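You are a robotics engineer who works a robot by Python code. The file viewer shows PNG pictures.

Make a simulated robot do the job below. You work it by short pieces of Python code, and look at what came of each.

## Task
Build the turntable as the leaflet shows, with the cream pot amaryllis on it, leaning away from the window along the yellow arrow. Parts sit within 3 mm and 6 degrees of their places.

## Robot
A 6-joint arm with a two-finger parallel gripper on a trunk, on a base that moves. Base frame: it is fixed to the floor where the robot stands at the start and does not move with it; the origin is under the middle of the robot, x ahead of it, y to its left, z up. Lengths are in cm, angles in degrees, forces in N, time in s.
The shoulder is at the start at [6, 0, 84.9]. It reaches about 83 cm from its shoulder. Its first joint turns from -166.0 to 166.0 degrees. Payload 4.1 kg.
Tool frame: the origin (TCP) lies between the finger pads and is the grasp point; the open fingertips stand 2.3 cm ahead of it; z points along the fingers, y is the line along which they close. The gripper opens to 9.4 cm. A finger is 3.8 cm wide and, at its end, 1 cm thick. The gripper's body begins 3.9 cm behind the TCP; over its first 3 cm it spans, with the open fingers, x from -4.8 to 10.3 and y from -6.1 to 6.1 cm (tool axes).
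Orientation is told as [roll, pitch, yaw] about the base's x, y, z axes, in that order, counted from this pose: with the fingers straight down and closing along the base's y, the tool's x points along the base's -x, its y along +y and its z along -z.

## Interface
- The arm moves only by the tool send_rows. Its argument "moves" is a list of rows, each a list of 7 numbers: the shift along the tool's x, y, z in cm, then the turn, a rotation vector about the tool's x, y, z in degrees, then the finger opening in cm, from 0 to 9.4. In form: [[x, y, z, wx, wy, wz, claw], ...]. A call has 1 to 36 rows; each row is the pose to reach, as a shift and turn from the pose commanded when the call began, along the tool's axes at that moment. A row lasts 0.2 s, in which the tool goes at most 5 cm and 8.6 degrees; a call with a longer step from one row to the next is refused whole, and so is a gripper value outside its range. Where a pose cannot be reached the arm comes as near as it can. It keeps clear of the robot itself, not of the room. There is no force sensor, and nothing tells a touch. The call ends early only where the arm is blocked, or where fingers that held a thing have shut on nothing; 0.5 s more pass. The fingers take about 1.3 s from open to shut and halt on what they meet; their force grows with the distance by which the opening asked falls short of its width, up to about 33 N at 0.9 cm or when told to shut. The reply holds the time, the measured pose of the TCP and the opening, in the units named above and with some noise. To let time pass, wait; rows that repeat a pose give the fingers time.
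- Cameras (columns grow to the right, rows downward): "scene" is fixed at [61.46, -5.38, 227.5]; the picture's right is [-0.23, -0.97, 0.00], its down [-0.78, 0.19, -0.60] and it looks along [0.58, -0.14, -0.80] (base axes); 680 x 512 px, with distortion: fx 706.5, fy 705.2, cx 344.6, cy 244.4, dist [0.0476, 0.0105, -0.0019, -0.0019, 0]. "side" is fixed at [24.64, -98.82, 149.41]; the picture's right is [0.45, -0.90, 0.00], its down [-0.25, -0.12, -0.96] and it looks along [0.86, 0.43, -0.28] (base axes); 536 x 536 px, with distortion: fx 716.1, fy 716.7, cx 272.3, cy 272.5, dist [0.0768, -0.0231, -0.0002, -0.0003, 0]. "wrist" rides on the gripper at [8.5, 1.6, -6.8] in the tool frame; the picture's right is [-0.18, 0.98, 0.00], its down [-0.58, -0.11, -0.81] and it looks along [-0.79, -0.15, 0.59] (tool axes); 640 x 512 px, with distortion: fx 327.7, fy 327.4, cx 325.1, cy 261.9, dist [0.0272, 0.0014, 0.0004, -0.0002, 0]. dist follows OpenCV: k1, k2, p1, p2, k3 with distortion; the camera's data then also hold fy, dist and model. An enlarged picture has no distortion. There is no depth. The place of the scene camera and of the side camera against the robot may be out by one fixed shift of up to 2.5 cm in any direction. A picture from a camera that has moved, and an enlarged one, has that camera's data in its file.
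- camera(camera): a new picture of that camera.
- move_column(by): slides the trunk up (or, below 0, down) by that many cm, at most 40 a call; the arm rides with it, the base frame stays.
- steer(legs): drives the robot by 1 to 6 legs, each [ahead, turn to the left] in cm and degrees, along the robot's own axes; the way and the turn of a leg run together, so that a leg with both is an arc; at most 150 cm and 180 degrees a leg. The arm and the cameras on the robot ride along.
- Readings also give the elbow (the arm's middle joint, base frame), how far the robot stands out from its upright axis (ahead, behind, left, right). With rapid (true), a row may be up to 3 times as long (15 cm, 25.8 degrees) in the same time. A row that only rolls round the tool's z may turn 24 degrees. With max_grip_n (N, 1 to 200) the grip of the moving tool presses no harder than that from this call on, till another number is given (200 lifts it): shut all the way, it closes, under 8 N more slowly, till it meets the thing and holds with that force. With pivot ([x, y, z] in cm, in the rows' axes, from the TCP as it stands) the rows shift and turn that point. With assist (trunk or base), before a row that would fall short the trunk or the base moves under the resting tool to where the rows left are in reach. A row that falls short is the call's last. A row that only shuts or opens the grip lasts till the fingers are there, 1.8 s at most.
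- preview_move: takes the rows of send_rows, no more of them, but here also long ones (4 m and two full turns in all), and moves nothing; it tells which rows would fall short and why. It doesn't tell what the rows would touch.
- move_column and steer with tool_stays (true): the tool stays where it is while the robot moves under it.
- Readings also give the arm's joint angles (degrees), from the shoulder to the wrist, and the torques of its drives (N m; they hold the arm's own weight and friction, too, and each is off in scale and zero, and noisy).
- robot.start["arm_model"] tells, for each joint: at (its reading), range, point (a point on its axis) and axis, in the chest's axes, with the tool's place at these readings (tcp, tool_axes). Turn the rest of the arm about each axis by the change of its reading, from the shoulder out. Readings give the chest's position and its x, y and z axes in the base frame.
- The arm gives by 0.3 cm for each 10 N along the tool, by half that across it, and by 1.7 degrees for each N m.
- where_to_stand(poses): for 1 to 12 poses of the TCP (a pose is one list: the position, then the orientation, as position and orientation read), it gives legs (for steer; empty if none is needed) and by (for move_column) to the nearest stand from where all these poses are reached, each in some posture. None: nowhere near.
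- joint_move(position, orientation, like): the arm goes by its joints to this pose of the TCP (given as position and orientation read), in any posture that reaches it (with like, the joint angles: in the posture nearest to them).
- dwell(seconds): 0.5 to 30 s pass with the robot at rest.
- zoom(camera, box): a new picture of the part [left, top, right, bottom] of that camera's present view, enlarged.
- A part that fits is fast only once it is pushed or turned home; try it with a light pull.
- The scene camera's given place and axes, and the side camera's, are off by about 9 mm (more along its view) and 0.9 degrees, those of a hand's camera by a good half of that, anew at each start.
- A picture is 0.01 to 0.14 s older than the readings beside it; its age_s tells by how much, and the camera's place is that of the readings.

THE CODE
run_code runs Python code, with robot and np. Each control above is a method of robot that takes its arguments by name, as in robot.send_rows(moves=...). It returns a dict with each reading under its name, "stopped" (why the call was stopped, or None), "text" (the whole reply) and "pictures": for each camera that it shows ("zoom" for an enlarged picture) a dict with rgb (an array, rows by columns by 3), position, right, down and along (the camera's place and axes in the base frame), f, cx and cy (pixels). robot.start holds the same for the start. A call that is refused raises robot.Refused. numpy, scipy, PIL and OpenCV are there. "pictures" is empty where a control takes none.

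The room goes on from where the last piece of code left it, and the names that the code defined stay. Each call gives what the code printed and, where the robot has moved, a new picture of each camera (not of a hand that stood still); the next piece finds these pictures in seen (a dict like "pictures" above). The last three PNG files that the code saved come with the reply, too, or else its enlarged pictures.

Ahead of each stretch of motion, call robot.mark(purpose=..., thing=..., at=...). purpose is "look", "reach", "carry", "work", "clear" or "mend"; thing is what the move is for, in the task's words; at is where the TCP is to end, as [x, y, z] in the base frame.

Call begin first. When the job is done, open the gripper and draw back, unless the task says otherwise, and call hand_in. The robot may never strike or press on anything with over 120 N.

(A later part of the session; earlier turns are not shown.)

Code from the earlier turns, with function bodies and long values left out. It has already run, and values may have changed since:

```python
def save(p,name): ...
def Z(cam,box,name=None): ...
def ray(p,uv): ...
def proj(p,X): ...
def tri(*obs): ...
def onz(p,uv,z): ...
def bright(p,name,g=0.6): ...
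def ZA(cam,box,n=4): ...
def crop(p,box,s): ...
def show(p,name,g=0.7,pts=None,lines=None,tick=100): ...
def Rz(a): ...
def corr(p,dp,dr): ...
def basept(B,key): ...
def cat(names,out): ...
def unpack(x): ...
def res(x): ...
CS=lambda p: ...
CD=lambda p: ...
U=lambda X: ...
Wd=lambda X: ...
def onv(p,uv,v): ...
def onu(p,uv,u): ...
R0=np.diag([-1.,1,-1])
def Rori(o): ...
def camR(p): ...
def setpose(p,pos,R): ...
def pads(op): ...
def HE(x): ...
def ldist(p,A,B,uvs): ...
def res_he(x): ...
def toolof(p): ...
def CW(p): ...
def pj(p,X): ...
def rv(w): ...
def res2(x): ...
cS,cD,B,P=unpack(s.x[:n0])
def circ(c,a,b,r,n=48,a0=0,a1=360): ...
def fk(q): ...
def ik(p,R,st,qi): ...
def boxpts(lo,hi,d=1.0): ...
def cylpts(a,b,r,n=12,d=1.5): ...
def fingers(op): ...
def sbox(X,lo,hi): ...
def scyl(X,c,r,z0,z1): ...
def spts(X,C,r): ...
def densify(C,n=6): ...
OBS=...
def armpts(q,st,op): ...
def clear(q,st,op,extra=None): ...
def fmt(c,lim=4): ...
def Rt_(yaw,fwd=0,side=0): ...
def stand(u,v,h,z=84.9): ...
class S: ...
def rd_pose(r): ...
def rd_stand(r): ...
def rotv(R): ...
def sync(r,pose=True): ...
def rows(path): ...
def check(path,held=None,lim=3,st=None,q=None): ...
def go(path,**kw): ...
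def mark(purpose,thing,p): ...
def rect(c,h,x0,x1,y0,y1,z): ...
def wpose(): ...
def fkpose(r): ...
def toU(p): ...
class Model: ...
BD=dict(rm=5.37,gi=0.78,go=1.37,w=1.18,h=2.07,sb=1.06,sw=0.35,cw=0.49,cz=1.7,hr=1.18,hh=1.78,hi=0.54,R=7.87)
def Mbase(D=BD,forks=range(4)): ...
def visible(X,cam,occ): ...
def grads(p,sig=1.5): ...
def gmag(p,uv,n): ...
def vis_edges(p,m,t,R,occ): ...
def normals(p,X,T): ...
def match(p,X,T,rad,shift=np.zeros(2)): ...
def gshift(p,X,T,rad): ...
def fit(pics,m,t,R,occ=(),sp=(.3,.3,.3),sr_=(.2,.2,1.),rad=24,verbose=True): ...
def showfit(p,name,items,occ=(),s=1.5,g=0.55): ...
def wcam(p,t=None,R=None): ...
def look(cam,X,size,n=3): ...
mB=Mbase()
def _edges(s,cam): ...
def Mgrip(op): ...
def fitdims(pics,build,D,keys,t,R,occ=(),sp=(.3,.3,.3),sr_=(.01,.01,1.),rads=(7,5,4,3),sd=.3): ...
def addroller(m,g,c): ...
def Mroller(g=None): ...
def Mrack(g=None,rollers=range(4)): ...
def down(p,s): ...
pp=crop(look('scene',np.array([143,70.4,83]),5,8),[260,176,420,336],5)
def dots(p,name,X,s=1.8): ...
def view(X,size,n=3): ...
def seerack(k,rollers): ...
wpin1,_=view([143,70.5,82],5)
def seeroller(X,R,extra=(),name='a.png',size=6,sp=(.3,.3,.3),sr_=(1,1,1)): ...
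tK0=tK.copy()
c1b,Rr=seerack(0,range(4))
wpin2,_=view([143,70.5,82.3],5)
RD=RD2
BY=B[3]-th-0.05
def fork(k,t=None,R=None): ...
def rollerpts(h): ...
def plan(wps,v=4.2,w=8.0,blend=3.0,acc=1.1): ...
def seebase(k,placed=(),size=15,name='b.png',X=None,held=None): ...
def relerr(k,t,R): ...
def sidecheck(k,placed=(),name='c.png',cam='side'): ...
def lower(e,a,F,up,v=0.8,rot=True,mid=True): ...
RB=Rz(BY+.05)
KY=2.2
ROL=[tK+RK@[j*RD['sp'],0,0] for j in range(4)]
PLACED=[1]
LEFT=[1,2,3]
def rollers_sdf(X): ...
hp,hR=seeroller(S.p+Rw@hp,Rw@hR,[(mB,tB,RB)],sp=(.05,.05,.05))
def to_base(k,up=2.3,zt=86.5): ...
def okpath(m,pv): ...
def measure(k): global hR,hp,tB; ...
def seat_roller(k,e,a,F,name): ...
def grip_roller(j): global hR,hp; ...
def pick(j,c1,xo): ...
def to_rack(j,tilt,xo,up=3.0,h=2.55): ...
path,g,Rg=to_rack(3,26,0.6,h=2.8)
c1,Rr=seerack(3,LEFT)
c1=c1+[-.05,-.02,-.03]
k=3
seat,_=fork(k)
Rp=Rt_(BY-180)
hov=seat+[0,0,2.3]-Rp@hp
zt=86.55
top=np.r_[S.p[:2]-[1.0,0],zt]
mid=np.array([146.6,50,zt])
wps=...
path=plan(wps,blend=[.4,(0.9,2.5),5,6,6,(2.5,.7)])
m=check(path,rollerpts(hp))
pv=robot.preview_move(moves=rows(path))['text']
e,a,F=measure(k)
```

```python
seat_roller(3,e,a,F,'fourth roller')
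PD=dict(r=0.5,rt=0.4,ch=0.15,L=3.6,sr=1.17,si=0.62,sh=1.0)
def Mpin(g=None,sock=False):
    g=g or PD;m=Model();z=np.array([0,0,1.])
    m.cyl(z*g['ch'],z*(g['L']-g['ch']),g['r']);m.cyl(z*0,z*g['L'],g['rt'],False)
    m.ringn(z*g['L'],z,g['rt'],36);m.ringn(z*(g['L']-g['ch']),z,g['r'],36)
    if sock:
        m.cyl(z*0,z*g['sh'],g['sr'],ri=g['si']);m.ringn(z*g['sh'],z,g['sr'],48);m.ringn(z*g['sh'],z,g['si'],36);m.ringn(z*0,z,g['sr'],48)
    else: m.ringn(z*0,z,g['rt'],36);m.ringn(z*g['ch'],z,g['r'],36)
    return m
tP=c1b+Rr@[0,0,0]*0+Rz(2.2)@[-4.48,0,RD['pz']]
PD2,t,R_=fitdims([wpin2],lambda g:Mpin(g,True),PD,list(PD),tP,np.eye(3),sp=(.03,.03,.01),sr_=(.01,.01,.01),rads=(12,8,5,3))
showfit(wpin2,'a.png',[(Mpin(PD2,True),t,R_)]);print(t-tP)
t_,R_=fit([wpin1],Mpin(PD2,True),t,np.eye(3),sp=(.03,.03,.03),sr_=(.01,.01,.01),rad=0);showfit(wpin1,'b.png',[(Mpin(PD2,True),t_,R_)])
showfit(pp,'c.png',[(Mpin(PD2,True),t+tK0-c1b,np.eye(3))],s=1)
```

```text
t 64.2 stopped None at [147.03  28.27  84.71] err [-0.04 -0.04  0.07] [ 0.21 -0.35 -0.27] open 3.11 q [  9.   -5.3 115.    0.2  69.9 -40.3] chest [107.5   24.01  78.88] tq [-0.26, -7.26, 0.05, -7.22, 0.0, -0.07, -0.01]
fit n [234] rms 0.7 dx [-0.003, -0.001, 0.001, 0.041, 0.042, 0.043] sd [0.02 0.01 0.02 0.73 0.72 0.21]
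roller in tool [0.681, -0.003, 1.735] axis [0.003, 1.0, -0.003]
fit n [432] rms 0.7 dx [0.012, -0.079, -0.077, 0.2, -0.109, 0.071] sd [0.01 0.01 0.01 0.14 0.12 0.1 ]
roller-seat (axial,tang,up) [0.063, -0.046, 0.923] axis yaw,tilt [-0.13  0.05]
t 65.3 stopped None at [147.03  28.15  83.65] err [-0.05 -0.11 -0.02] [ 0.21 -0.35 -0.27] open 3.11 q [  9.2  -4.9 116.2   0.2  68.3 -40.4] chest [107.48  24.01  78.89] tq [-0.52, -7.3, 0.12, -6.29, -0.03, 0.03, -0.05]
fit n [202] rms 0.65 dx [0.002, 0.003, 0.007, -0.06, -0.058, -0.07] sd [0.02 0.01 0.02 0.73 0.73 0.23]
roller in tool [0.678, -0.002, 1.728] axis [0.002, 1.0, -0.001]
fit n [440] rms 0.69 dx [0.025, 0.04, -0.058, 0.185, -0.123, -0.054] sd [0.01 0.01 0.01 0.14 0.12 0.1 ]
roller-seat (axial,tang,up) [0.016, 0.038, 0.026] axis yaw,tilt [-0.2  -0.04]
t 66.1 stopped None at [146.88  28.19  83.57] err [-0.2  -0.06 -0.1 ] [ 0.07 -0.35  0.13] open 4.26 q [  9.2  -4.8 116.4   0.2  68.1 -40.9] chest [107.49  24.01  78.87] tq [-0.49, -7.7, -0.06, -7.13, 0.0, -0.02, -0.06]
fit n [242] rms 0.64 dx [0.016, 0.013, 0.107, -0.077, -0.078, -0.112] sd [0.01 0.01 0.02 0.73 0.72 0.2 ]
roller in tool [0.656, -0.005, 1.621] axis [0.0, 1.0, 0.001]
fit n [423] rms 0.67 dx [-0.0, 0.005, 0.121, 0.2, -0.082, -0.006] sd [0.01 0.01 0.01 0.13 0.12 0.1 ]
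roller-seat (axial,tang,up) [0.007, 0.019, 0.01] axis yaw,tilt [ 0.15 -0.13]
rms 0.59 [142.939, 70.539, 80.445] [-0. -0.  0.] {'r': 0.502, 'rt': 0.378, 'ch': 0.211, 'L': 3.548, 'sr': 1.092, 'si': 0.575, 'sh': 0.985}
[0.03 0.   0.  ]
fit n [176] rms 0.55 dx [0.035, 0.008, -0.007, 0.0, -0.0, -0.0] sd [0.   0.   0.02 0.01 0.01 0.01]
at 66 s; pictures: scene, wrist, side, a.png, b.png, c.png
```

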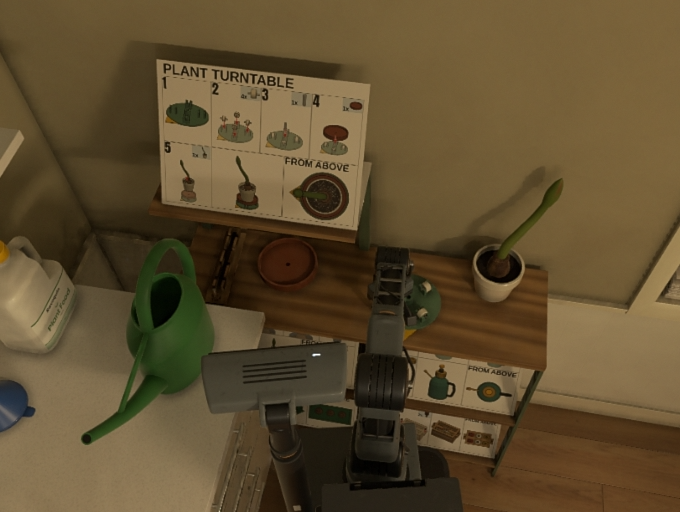

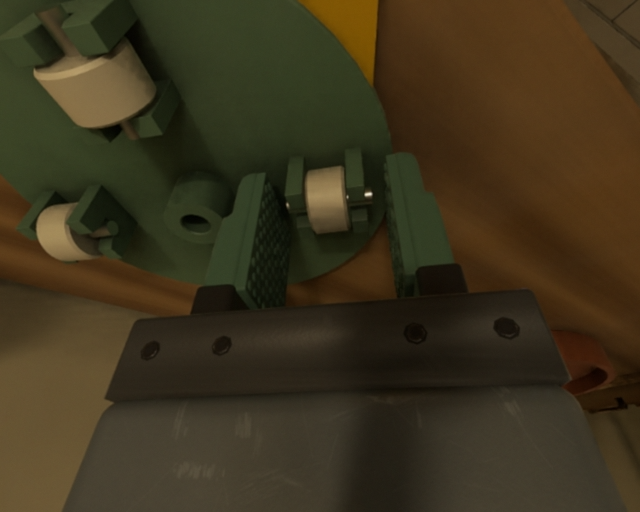

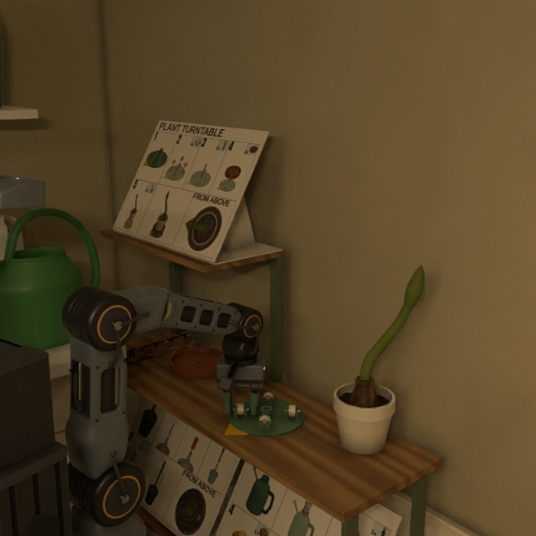

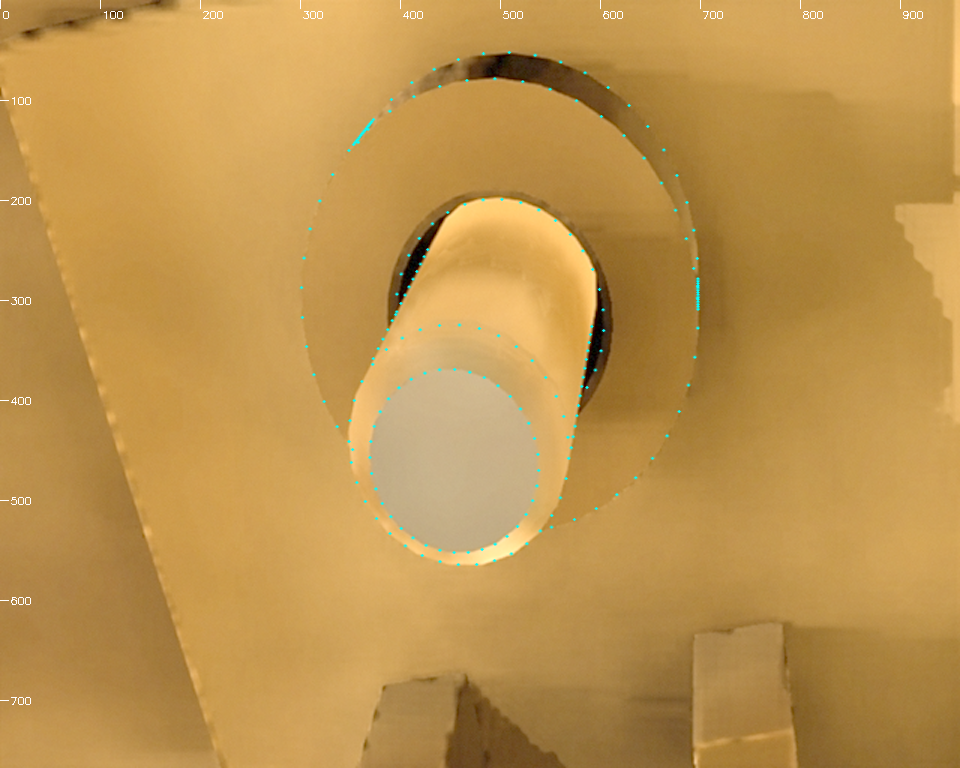

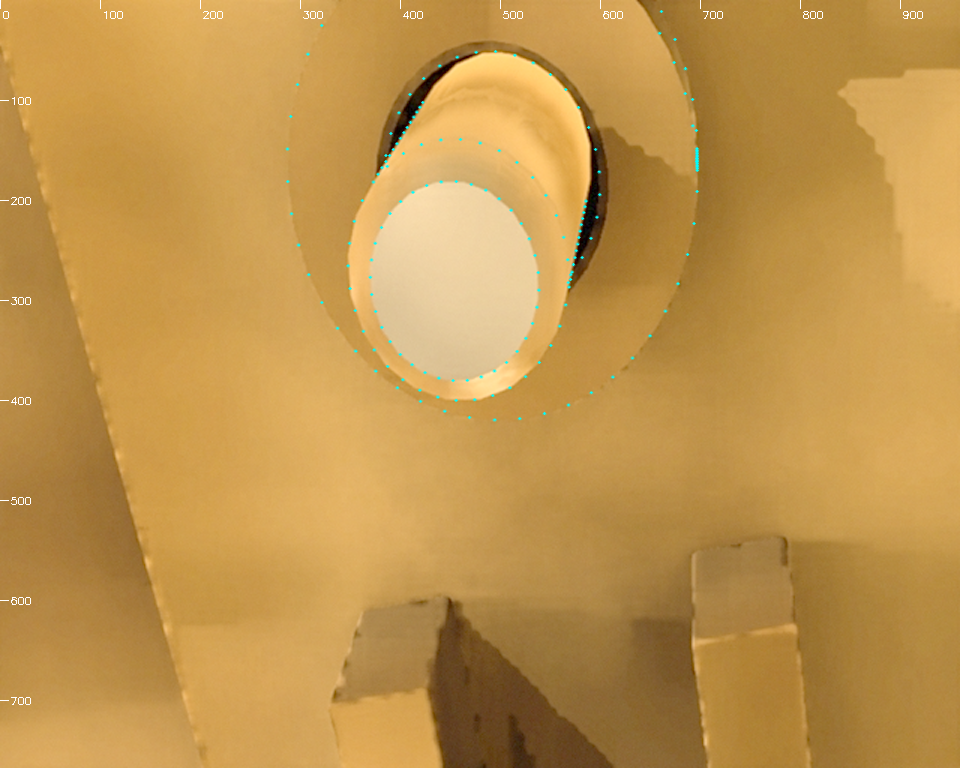

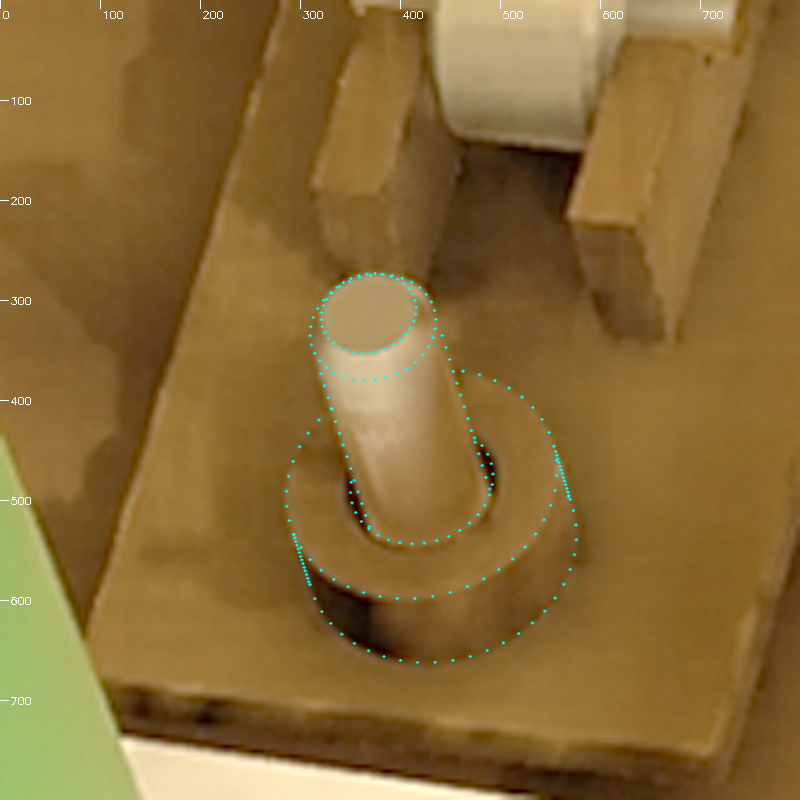

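```python
PD=PD2;tP=np.array([142.95,70.54,80.44])
for yaw,tl in[(90,15),(90,19),(100,17)]:
    Rg=Rt_(yaw,tl);g=tP+[0,0,PD['L']-1.2]-Rg@[.4,0,2.3];q,e_=ik(g+[0,0,2.2],Rg,S.st,S.q);print(yaw,tl,g,q,fmt(clear(q,S.st,2.4)))
Rg=Rt_(92,19);g=tP+[0,0,PD['L']-1.2]-Rg@[.4,0,2.3];pre=g+[0,-1.0,1.9]
wps=[(S.p+[0,0,3.0],S.R,4.3,1.6),([144,42,86.7],Rt_(72,10),3.5),([143.2,56,86.8],Rt_(90,18),2.8),(pre,Rg,2.4)]
path=plan(wps,blend=[(1,2.5),6,6]);m=check(path);pv=robot.preview_move(moves=rows(path))['text'];print(pv)
assert m['upper'][0]>1.3 and m['can'][0]>1.8 and m['counter'][0]>1.8 and pv.startswith('every')
mark('reach','pin',g);r=go(path)
def seepin(name='a.png'):
    p,Rw=view(tP+[0,0,1.8],8);oc=[(Mgrip(S.r['opening']),S.p,Rw)];m=Mpin(PD,True)
    t,R=fit([p],m,tP,np.eye(3),oc,sp=(.2,.2,.15),sr_=(.3,.3,.01));showfit(p,name,[(m,t,R)],oc,1.7);return t
t=seepin();print(t)
```

```text
90 15 [142.95  70.33  85.11] [-40.    24.4   74.13   9.41  69.55 -38.67] upper/fore:2.8 counter/body:2.7 can/body:1.9 pin/fing:0.7 rack/fing:3.7
90 19 [142.95  70.17  85.09] [-39.06  22.24  77.92  12.55  65.04 -41.06] upper/fore:3.1 counter/body:2.7 can/body:2.1 pin/fing:0.7 rack/fing:3.6
100 17 [143.    70.25  85.1 ] [-38.72  24.61  74.11  13.26  70.13 -50.87] upper/fore:2.6 counter/body:2.8 can/body:2.3 pin/fing:0.7 rack/fing:3.7
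16 rows; ikerr 0.0 qmin [-38.  -8.  80.  -0.  62. -53.] qmax [  9.  21. 115.  15.  73. -40.] upper/fore@4:2.5 shelf/fing@0:1.9 counter/body@15:2.8 can/body@15:2.7 saucer/fing@10:2.4 pin/fing@15:0.6 base/fing@0:1.1 rollers/fing@0:0.8
every row is in reach
t 69.9 stopped None at [142.95  69.09  87.1 ] err [-0.01 -0.08  0.11] [ 0.1  0.  -0.3] open 2.49 q [-38.2  20.8  80.3  13.4  64.7 -44.1] chest [107.49  24.01  78.88] tq [0.13, -14.96, -0.16, -7.16, 0.29, -0.44, -0.1]
fit n [205] rms 0.68 dx [0.017, -0.193, 0.094, -0.129, 0.04, -0.0] sd [0.01 0.03 0.02 0.25 0.16 0.01]
[142.97  70.35  80.53]
at 70 s; pictures: scene, wrist, side, a.png
```

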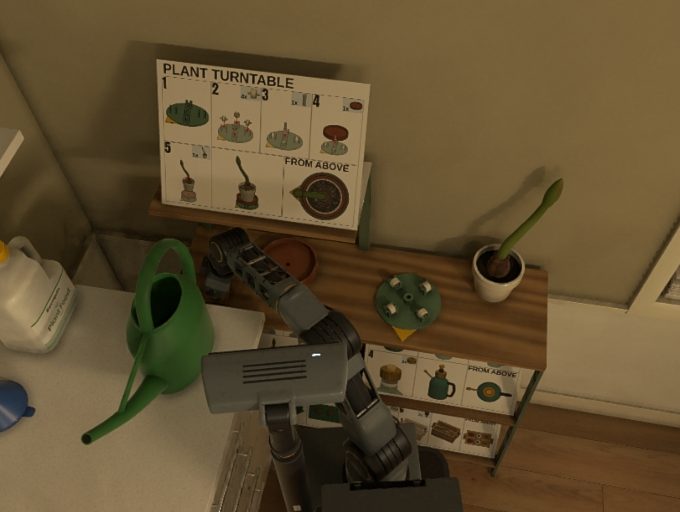

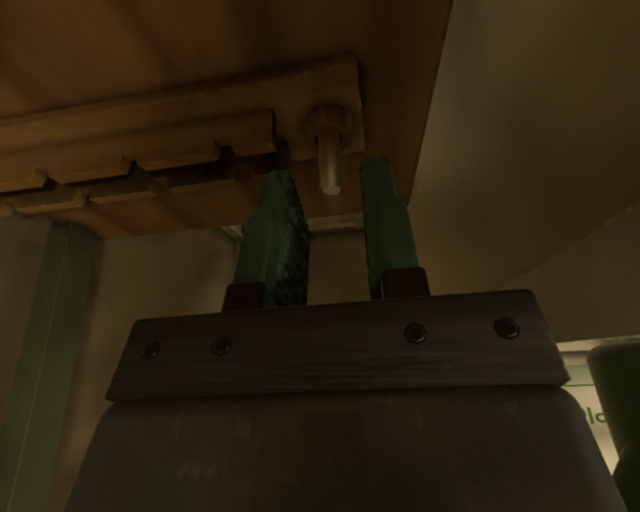

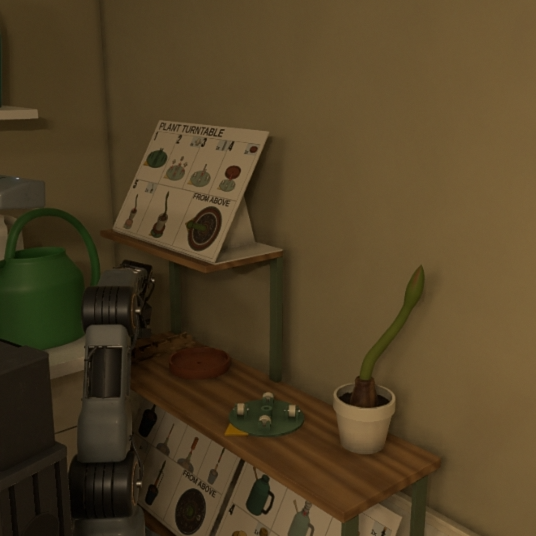

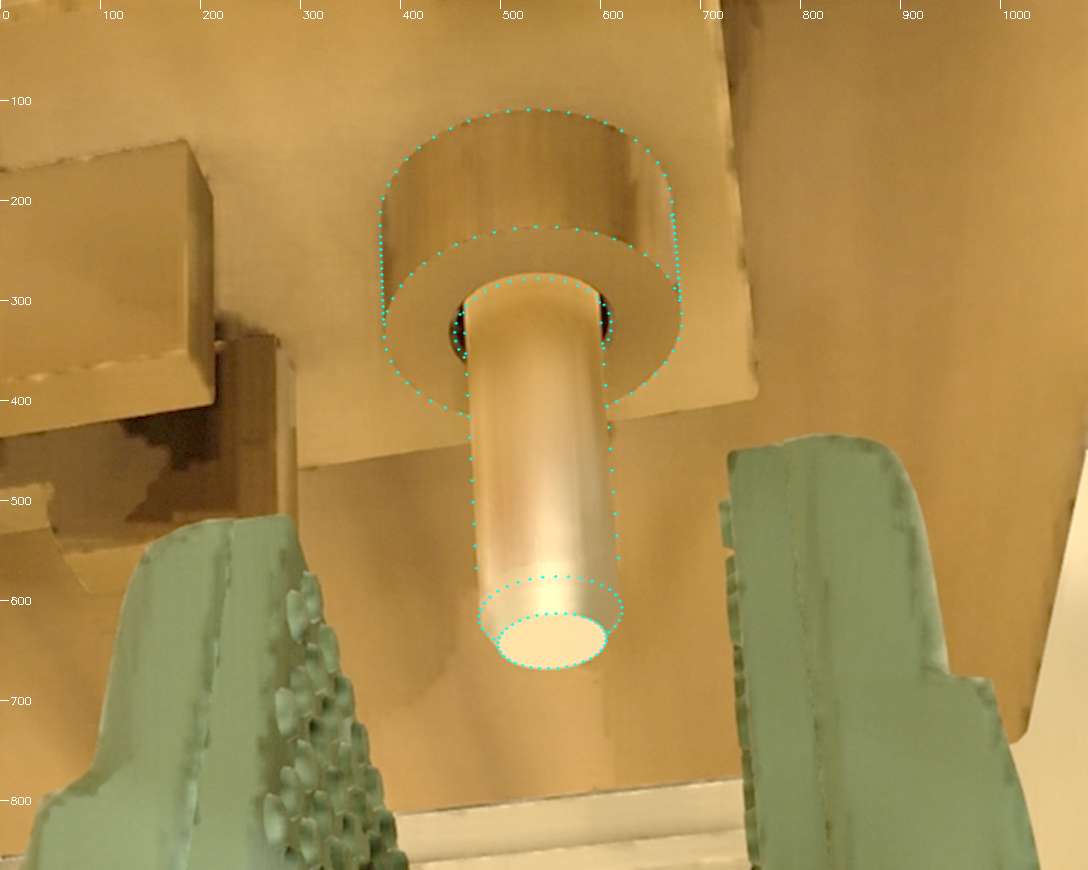

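```python
tP=t.copy();g=tP+[0,0.03,PD['L']-1.25]-Rg@[.4,0,2.3]
r=go(plan([(g,Rg,2.0)],v=1.2));t=seepin();tP=t.copy();Rw=wpose()[1];h=Rw.T@(t+[0,0,3]-S.p);print('pin in tool',h)
assert abs(h[1])<0.2
if abs(h[1])>0.08: p=S.p+S.R@[0,h[1]*.7,0];r=go([(p,S.R,1.6),(p,S.R,0.0)],max_grip_n=20)
else: r=go([(S.p,S.R,0.0)],max_grip_n=20)
t=seepin();Rw=wpose()[1];hp=Rw.T@(t-S.p);hR=Rw.T.copy();print(hp,hR[:,2])
```

```text
t 70.9 stopped None at [143.1   69.84  85.2 ] err [ 0.12 -0.17  0.06] [-0.  -0.  -0.2] open 2.06 q [-38.6  22.6  81.1  13.6  62.1 -44.3] chest [107.49  24.02  78.88] tq [-0.53, -14.76, 0.13, -7.85, 0.24, -0.31, 0.0]
fit n [188] rms 0.7 dx [-0.11, 0.07, 0.112, -0.036, 0.058, -0.0] sd [0.01 0.03 0.02 0.26 0.17 0.01]
pin in tool [0.1  0.11 1.54]
t 72.4 stopped None at [142.88  69.87  85.15] err [-0.03 -0.14  0.01] [ 0.2   0.01 -0.1 ] open 0.86 q [-38.8  22.4  81.3  13.5  62.  -44.2] chest [107.49  24.01  78.88] tq [-0.52, -14.43, 0.22, -7.63, 0.19, -0.32, 0.03]
fit n [111] rms 0.69 dx [0.036, -0.02, 0.001, -0.02, 0.001, -0.0] sd [0.01 0.03 0.02 0.28 0.22 0.01]
[ 1.1  -0.01  4.37] [-0.33  0.   -0.94]
at 72 s; pictures: scene, wrist, side, a.png
```

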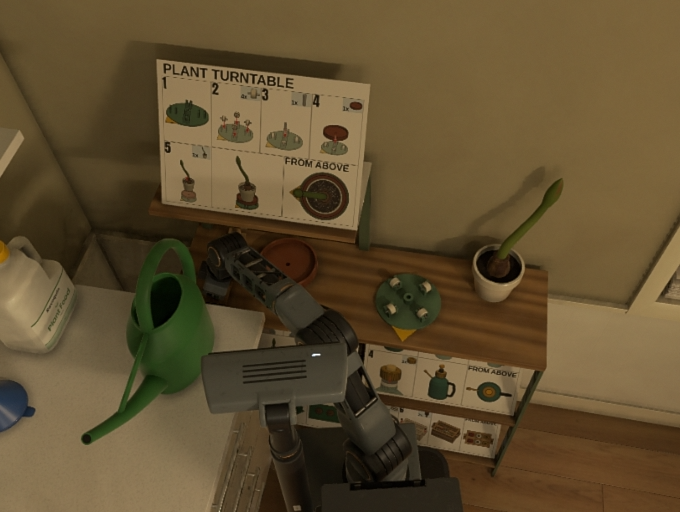

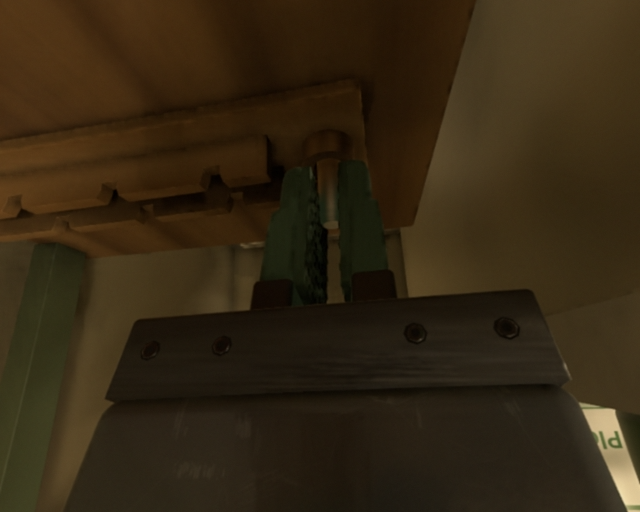

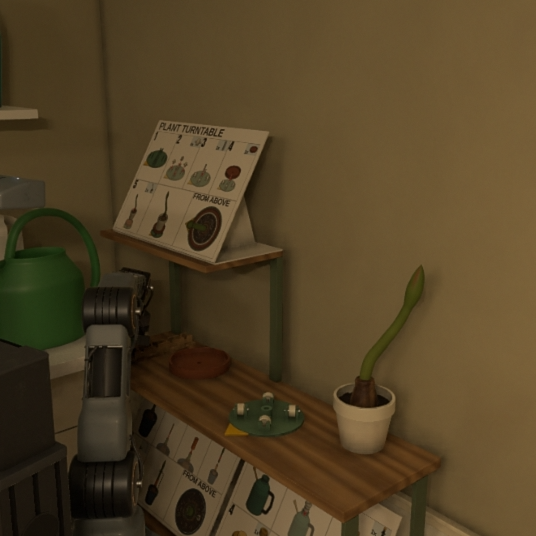

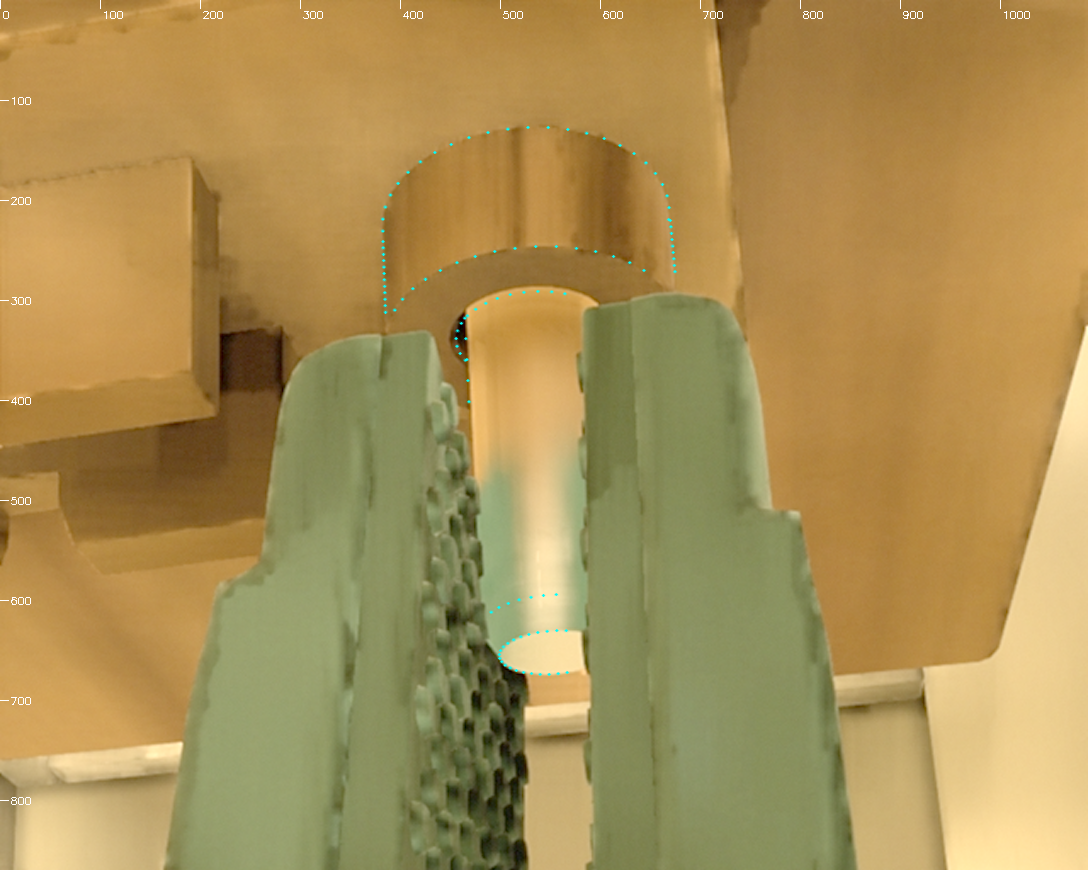

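```python
tB=np.array([150.42,24.05,80.68]);OBS.pop('pin')
Rp=S.R.copy();seat=tB-Rp@hp;hov=seat+[0,0,BD['hh']+0.45]
pinpts=cylpts([0,0,0],[0,0,3.5],.5)@hR.T+hp
wps=[(S.p+[0,0,2.5],S.R,0,1.0),([143.3,54,87.7],Rp,0),([146,38,88.6],Rp,0),(hov+[0,0,1.3],Rp,0),(hov,Rp,0,1.2)]
path=plan(wps,blend=[(1.0,2.5),6,6,(2.2,.8)]);m=check(path,pinpts);pv=robot.preview_move(moves=rows(path))['text'];print(pv)
assert m['upper'][0]>1.3 and m['can'][0]>1.6 and m['counter'][0]>1.8 and m['rollers'][0]>.6 and pv.startswith('every')
mark('carry','pin',seat);r=go(path)
def placedocc(t=None): return [(Mroller(),fork(j,t)[0],RB@Rz(90*j+90)) for j in PLACED]
def measure_pin(side=True):
    global hp,hR,tB
    Rw=wpose()[1];mp=Mpin(PD);c=S.p+Rw@hp
    t,R=seebase(0,PLACED,size=18,X=tB+[0,0,1],held=(mp,c,Rw@hR));tB=t.copy()
    p,Rw=view(c+[0,0,1],7);oc=[(Mgrip(S.r['opening']),S.p,Rw),(mB,t,R)]
    c,Rc=fit([p],mp,c,Rw@hR,oc,sp=(.03,.03,.03),sr_=(.5,.5,.01),rad=0);showfit(p,'a.png',[(mp,c,Rc),(mB,t,R)],oc[:1],1.6)
    hp=Rw.T@(c-S.p);hR=Rw.T@Rc;e=R@(R.T@(c-t));print('hp',hp,'pin bottom - disc centre',(c-t).round(3).tolist(),'lean',np.degrees(Rc[:2,2]-R[:2,2]))
    if side:
        ps=look('side',U(B[:3])+[0,0,2],15);off=U(B[:3])-t;gr=(Mgrip(S.r['opening']),S.p+off,Rw)
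        ts,Rs=fit([ps],mB,U(B[:3]),RB,[gr,(mp,c+off,Rc)]+placedocc(U(B[:3])),sp=(.05,.05,.05),rad=0)
        c2,R2=fit([ps],mp,c-t+ts,Rc,[gr,(mB,ts,Rs)]+placedocc(ts),sp=(.05,.05,.05),sr_=(.5,.5,.01),rad=0);print('side',(c2-ts).round(3).tolist(),np.degrees(R2[:2,2]-Rs[:2,2]))
        showfit(crop(ps,[140,120,400,380],1),'c.png',[(mp,c2,R2)],[gr,(mB,ts,Rs)]+placedocc(ts),3.5)
    return c-t
e=measure_pin()
```

```text
18 rows; ikerr 0.0 qmin [ -39.   -6.   79.   13.   63. -108.] qmax [ 25.  22. 111.  20.  81. -44.] upper/fore@10:0.7 leaflet/fore@10:2.6 shelf/held@0:1.1 counter/body@0:2.7 can/body@1:2.4 rack/held@0:0.3 base/held@17:2.1 rollers/held@13:1.8
every row is in reach
Traceback (most recent call last):
  File "code45", line 7, in <module>
    assert m['upper'][0]>1.3 and m['can'][0]>1.6 and m['counter'][0]>1.8 and m['rollers'][0]>.6 and pv.startswith('every')
           ^^^^^^^^^^^^^^^^^^^^^^^^^^^^^^^^^^^^^^^^^^^^^^^^^^^^^^^^^^^^^^^^^^^^^^^^^^^^^^^^^^^^^^^^^^^^^^^^^^^^^^^^^^^^^^^
AssertionError
at 72 s; pictures: scene, wrist, side
```

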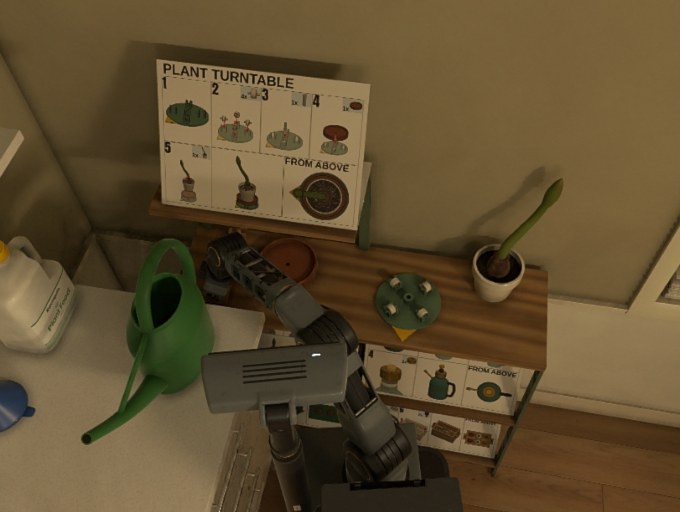

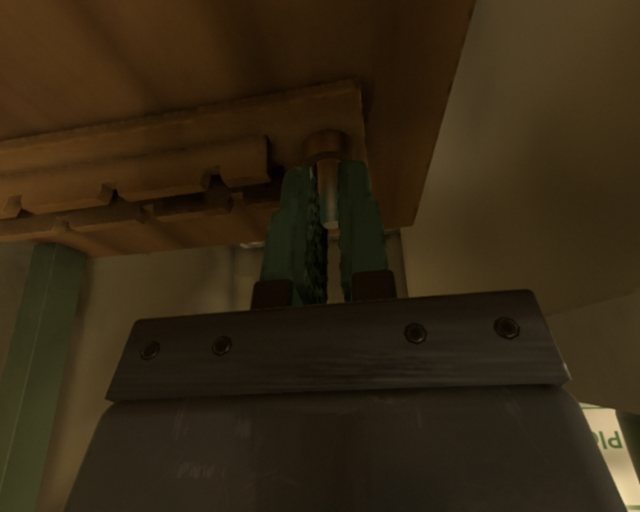

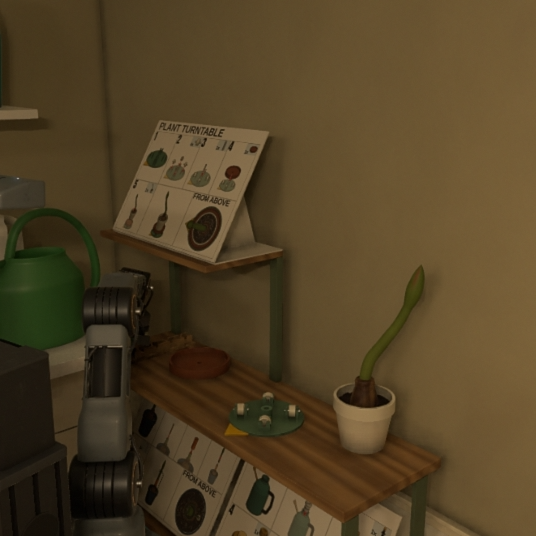

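```python
wps=[(S.p+[0,0,2.4],S.R,0,1.0),([143.2,54,87.3],Rp,0),([145.2,38,87.7],Rp,0),(hov+[0,0,1.5],Rp,0),(hov,Rp,0,1.2)]
path=plan(wps,blend=[(0.9,2.5),6,6,(2.2,.8)]);m=check(path,pinpts);pv=robot.preview_move(moves=rows(path))['text'];print(pv)
def placedocc(t=None): return [(Mroller(),fork(j,t)[0],RB@Rz(90*j+90)) for j in PLACED]
def measure_pin(side=True):
    global hp,hR,tB
    Rw=wpose()[1];mp=Mpin(PD);c=S.p+Rw@hp
    t,R=seebase(0,PLACED,size=18,X=tB+[0,0,1],held=(mp,c,Rw@hR));tB=t.copy()
    p,Rw=view(c+[0,0,1],7);oc=[(Mgrip(S.r['opening']),S.p,Rw),(mB,t,R)]
    c,Rc=fit([p],mp,c,Rw@hR,oc,sp=(.03,.03,.03),sr_=(.5,.5,.01),rad=0);showfit(p,'a.png',[(mp,c,Rc),(mB,t,R)],oc[:1],1.6)
    hp=Rw.T@(c-S.p);hR=Rw.T@Rc;print('hp',hp,'pin bottom - disc centre',(c-t).round(3).tolist(),'lean',np.degrees(Rc[:2,2]-R[:2,2]))
    if side:
        ps=look('side',U(B[:3])+[0,0,2],15);off=U(B[:3])-t;gr=(Mgrip(S.r['opening']),S.p+off,Rw)
        ts,Rs=fit([ps],mB,U(B[:3]),RB,[gr,(mp,c+off,Rc)]+placedocc(U(B[:3])),sp=(.05,.05,.05),rad=0)
        c2,R2=fit([ps],mp,c-t+ts,Rc,[gr,(mB,ts,Rs)]+placedocc(ts),sp=(.05,.05,.05),sr_=(.5,.5,.01),rad=0);print('side',(c2-ts).round(3).tolist(),np.degrees(R2[:2,2]-Rs[:2,2]))
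        showfit(crop(ps,[140,120,400,380],1),'c.png',[(mp,c2,R2)],[gr,(mB,ts,Rs)]+placedocc(ts),3.5)
    return c-t
assert m['upper'][0]>1.3 and m['can'][0]>1.6 and m['counter'][0]>1.8 and m['rollers'][0]>.6 and pv.startswith('every')
mark('carry','pin',seat);r=go(path)
e=measure_pin()
```

```text
18 rows; ikerr 0.0 qmin [ -39.   -7.   79.   13.   63. -108.] qmax [ 25.  22. 113.  20.  81. -44.] upper/fore@10:1.5 shelf/held@0:1.1 counter/body@0:2.7 can/body@1:2.4 rack/held@0:0.3 base/held@17:2.1 rollers/held@13:1.4
every row is in reach
t 76.4 stopped None at [150.41  23.52  87.32] err [-0.02 -0.14 -0.08] [ 0.2   0.01 -0.1 ] open 0.86 q [  25.4    1.9  104.2   18.9   79.1 -107.9] chest [107.49  24.01  78.88] tq [-0.71, -9.56, -0.17, -6.96, 0.29, -0.01, 0.01]
fit n [579] rms 0.73 dx [-0.02, 0.05, -0.04, 0.102, 0.029, -0.188] sd [0.01 0.01 0.01 0.13 0.1  0.09]
fit n [73] rms 0.61 dx [-0.011, -0.003, -0.0, -0.068, 0.021, -0.0] sd [0.01 0.02 0.02 0.38 0.28 0.01]
hp [1.1  0.   4.37] pin bottom - disc centre [0.011, -0.041, 2.271] lean [-0.1   0.14]
fit n [720] rms 0.81 dx [-0.008, 0.0, 0.014, 0.089, -0.134, -0.133] sd [0.03 0.03 0.02 0.1  0.1  0.11]
fit n [47] rms 0.8 dx [-0.035, 0.005, -0.039, -0.005, -0.036, 0.0] sd [0.04 0.04 0.03 0.5  0.5  0.01]
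side [-0.024, -0.036, 2.232] [0.03 0.13]
at 76 s; pictures: scene, wrist, side, b.png, a.png, c.png
```

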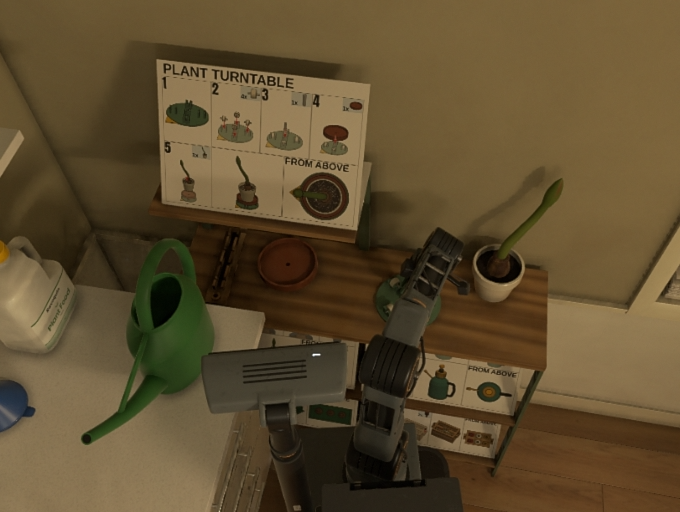

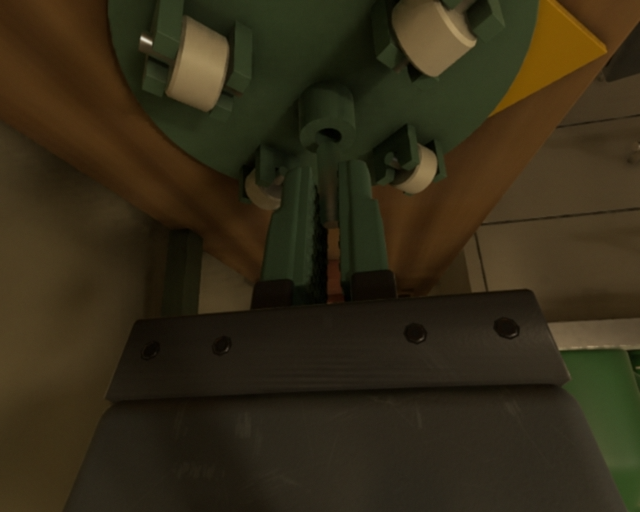

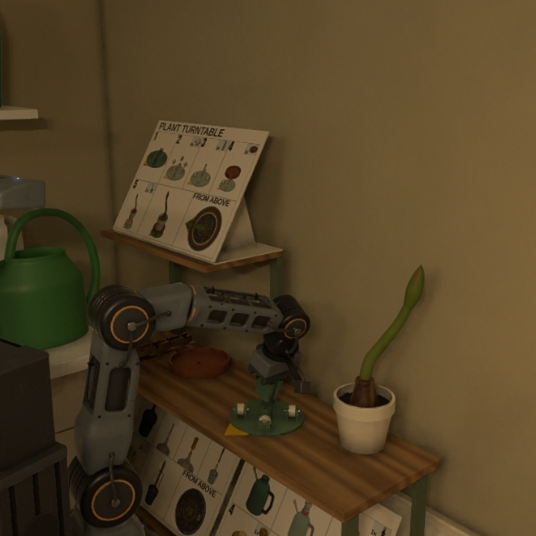

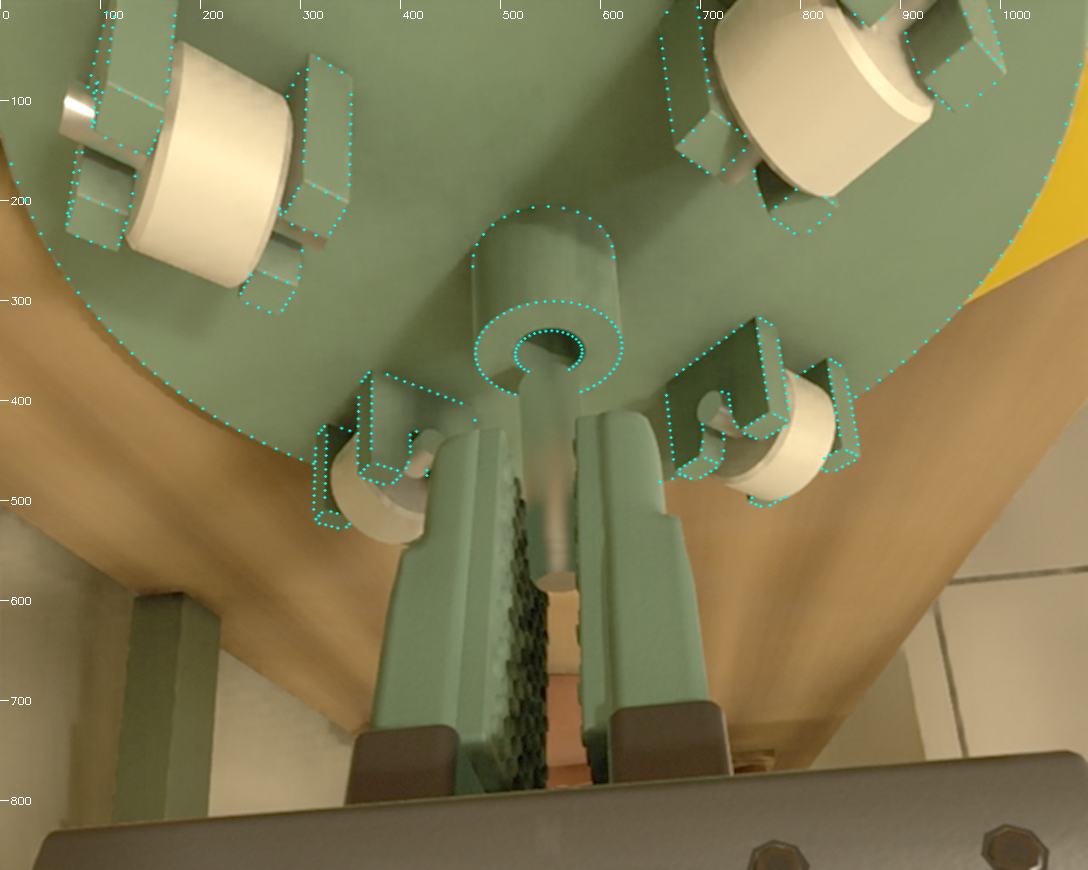

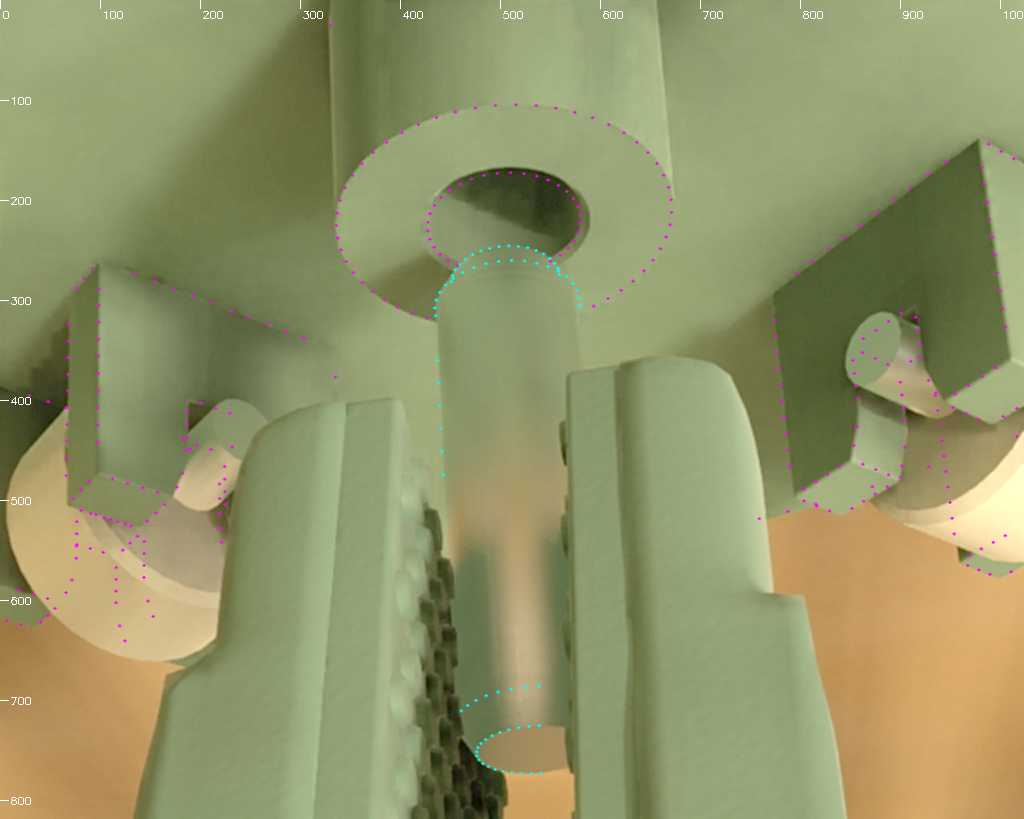

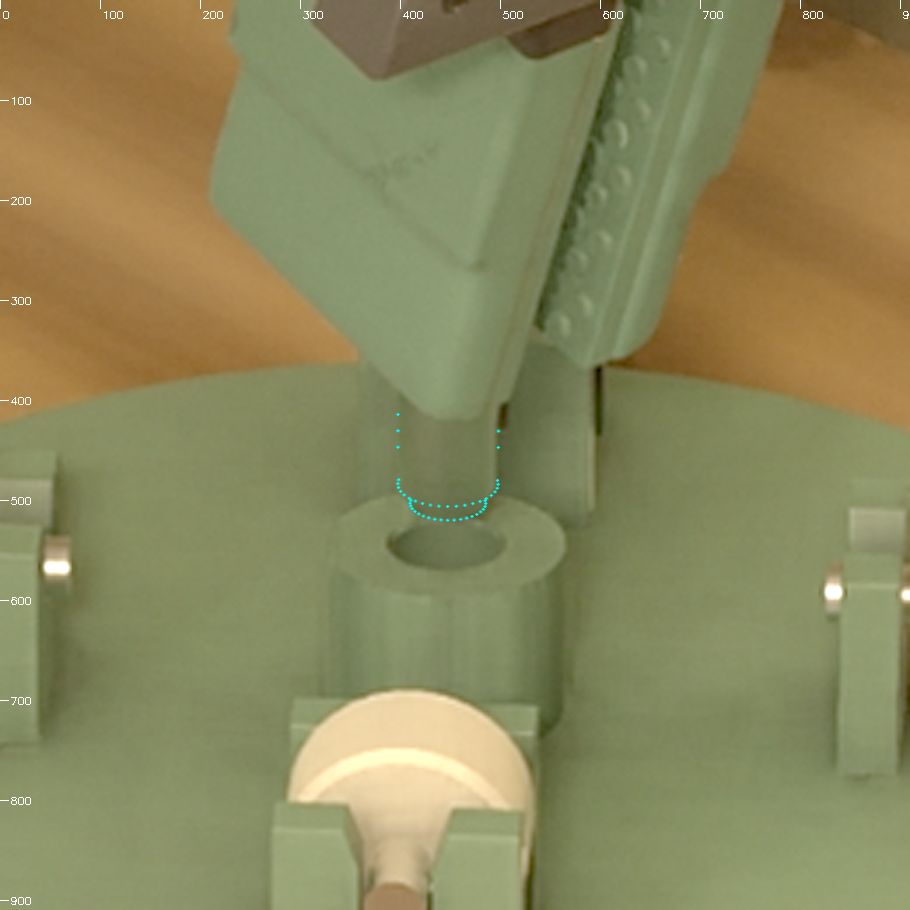

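```python
r=go(plan([(S.p+[0.0,0.04,0.9-e[2]],S.R,0)],v=.5,acc=.5));e=measure_pin(False)
assert abs(e[2]-.9)<.16 and np.hypot(*e[:2])<.12
mark('work','pin',S.p-[0,0,e[2]])
r=go(plan([(S.p+[-e[0]*.6,-e[1]*.6,-0.2-e[2]],S.R,0)],v=.45,acc=.5));e=measure_pin()
```

```text
t 77.6 stopped None at [150.33  23.51  85.89] err [-0.09 -0.19 -0.14] [-0.  -0.  -0.2] open 0.86 q [  25.3    2.3  106.1   19.    76.9 -108.6] chest [107.5   24.    78.88] tq [-0.23, -9.27, 0.02, -7.03, 0.43, 0.04, -0.07]
fit n [559] rms 0.77 dx [0.031, -0.009, 0.007, 0.203, 0.097, 0.056] sd [0.01 0.01 0.01 0.12 0.1  0.08]
fit n [33] rms 0.4 dx [-0.002, 0.002, 0.003, -0.071, 0.045, -0.0] sd [0.02 0.03 0.02 0.44 0.34 0.01]
hp [1.1  0.   4.37] pin bottom - disc centre [-0.026, 0.006, 0.895] lean [-0.08  0.35]
t 78.5 stopped None at [150.28  23.53  85.13] err [-0.16 -0.17  0.2 ] [-0.  -0.  -0.1] open 0.86 q [  25.2    2.6  107.2   19.1   75.4 -109. ] chest [107.47  24.04  78.87] tq [-1.18, -7.37, -0.21, -4.79, 0.54, 0.12, -0.08]
fit n [519] rms 0.73 dx [0.021, -0.015, -0.267, 0.047, 0.135, 0.075] sd [0.01 0.01 0.01 0.12 0.1  0.08]
fit n [29] rms 0.39 dx [0.0, -0.0, -0.001, -0.039, -0.004, 0.0] sd [0.02 0.03 0.02 0.44 0.37 0.01]
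hp [1.1  0.   4.37] pin bottom - disc centre [-0.027, 0.0, 0.064] lean [-0.16  0.45]
fit n [596] rms 0.84 dx [-0.013, 0.007, 0.016, 0.084, -0.121, -0.053] sd [0.03 0.03 0.02 0.11 0.11 0.13]
Traceback (most recent call last):
  File "code47", line 5, in <module>
    r=go(plan([(S.p+[-e[0]*.6,-e[1]*.6,-0.2-e[2]],S.R,0)],v=.45,acc=.5));e=measure_pin()
                                                                           ~~~~~~~~~~~^^
  File "code46", line 15, in measure_pin
    c2,R2=fit([ps],mp,c-t+ts,Rc,[gr,(mB,ts,Rs)]+placedocc(ts),sp=(.05,.05,.05),sr_=(.5,.5,.01),rad=0);print('side',(c2-ts).round(3).tolist(),np.degrees(R2[:2,2]-Rs[:2,2]))
          ~~~^^^^^^^^^^^^^^^^^^^^^^^^^^^^^^^^^^^^^^^^^^^^^^^^^^^^^^^^^^^^^^^^^^^^^^^^^^^^^^^^^^^^^^^^
  File "code24", line 101, in fit
    s=least_squares(f,x);x=s.x
  File "code24", line 99, in f
    tt,RR=pose(x);r=np.concatenate([((pj(p,P@RR.T+tt)-uv)*n).sum(1)*w for p,P,uv,n,w,_ in M]);c=30 if it==0 else 1.
                    ~~~~~~~~~~~~~~^^^^^^^^^^^^^^^^^^^^^^^^^^^^^^^^^^^^^^^^^^^^^^^^^^^^^^^^^^^
ValueError: need at least one array to concatenate
at 79 s; pictures: scene, wrist, side, b.png, a.png
```

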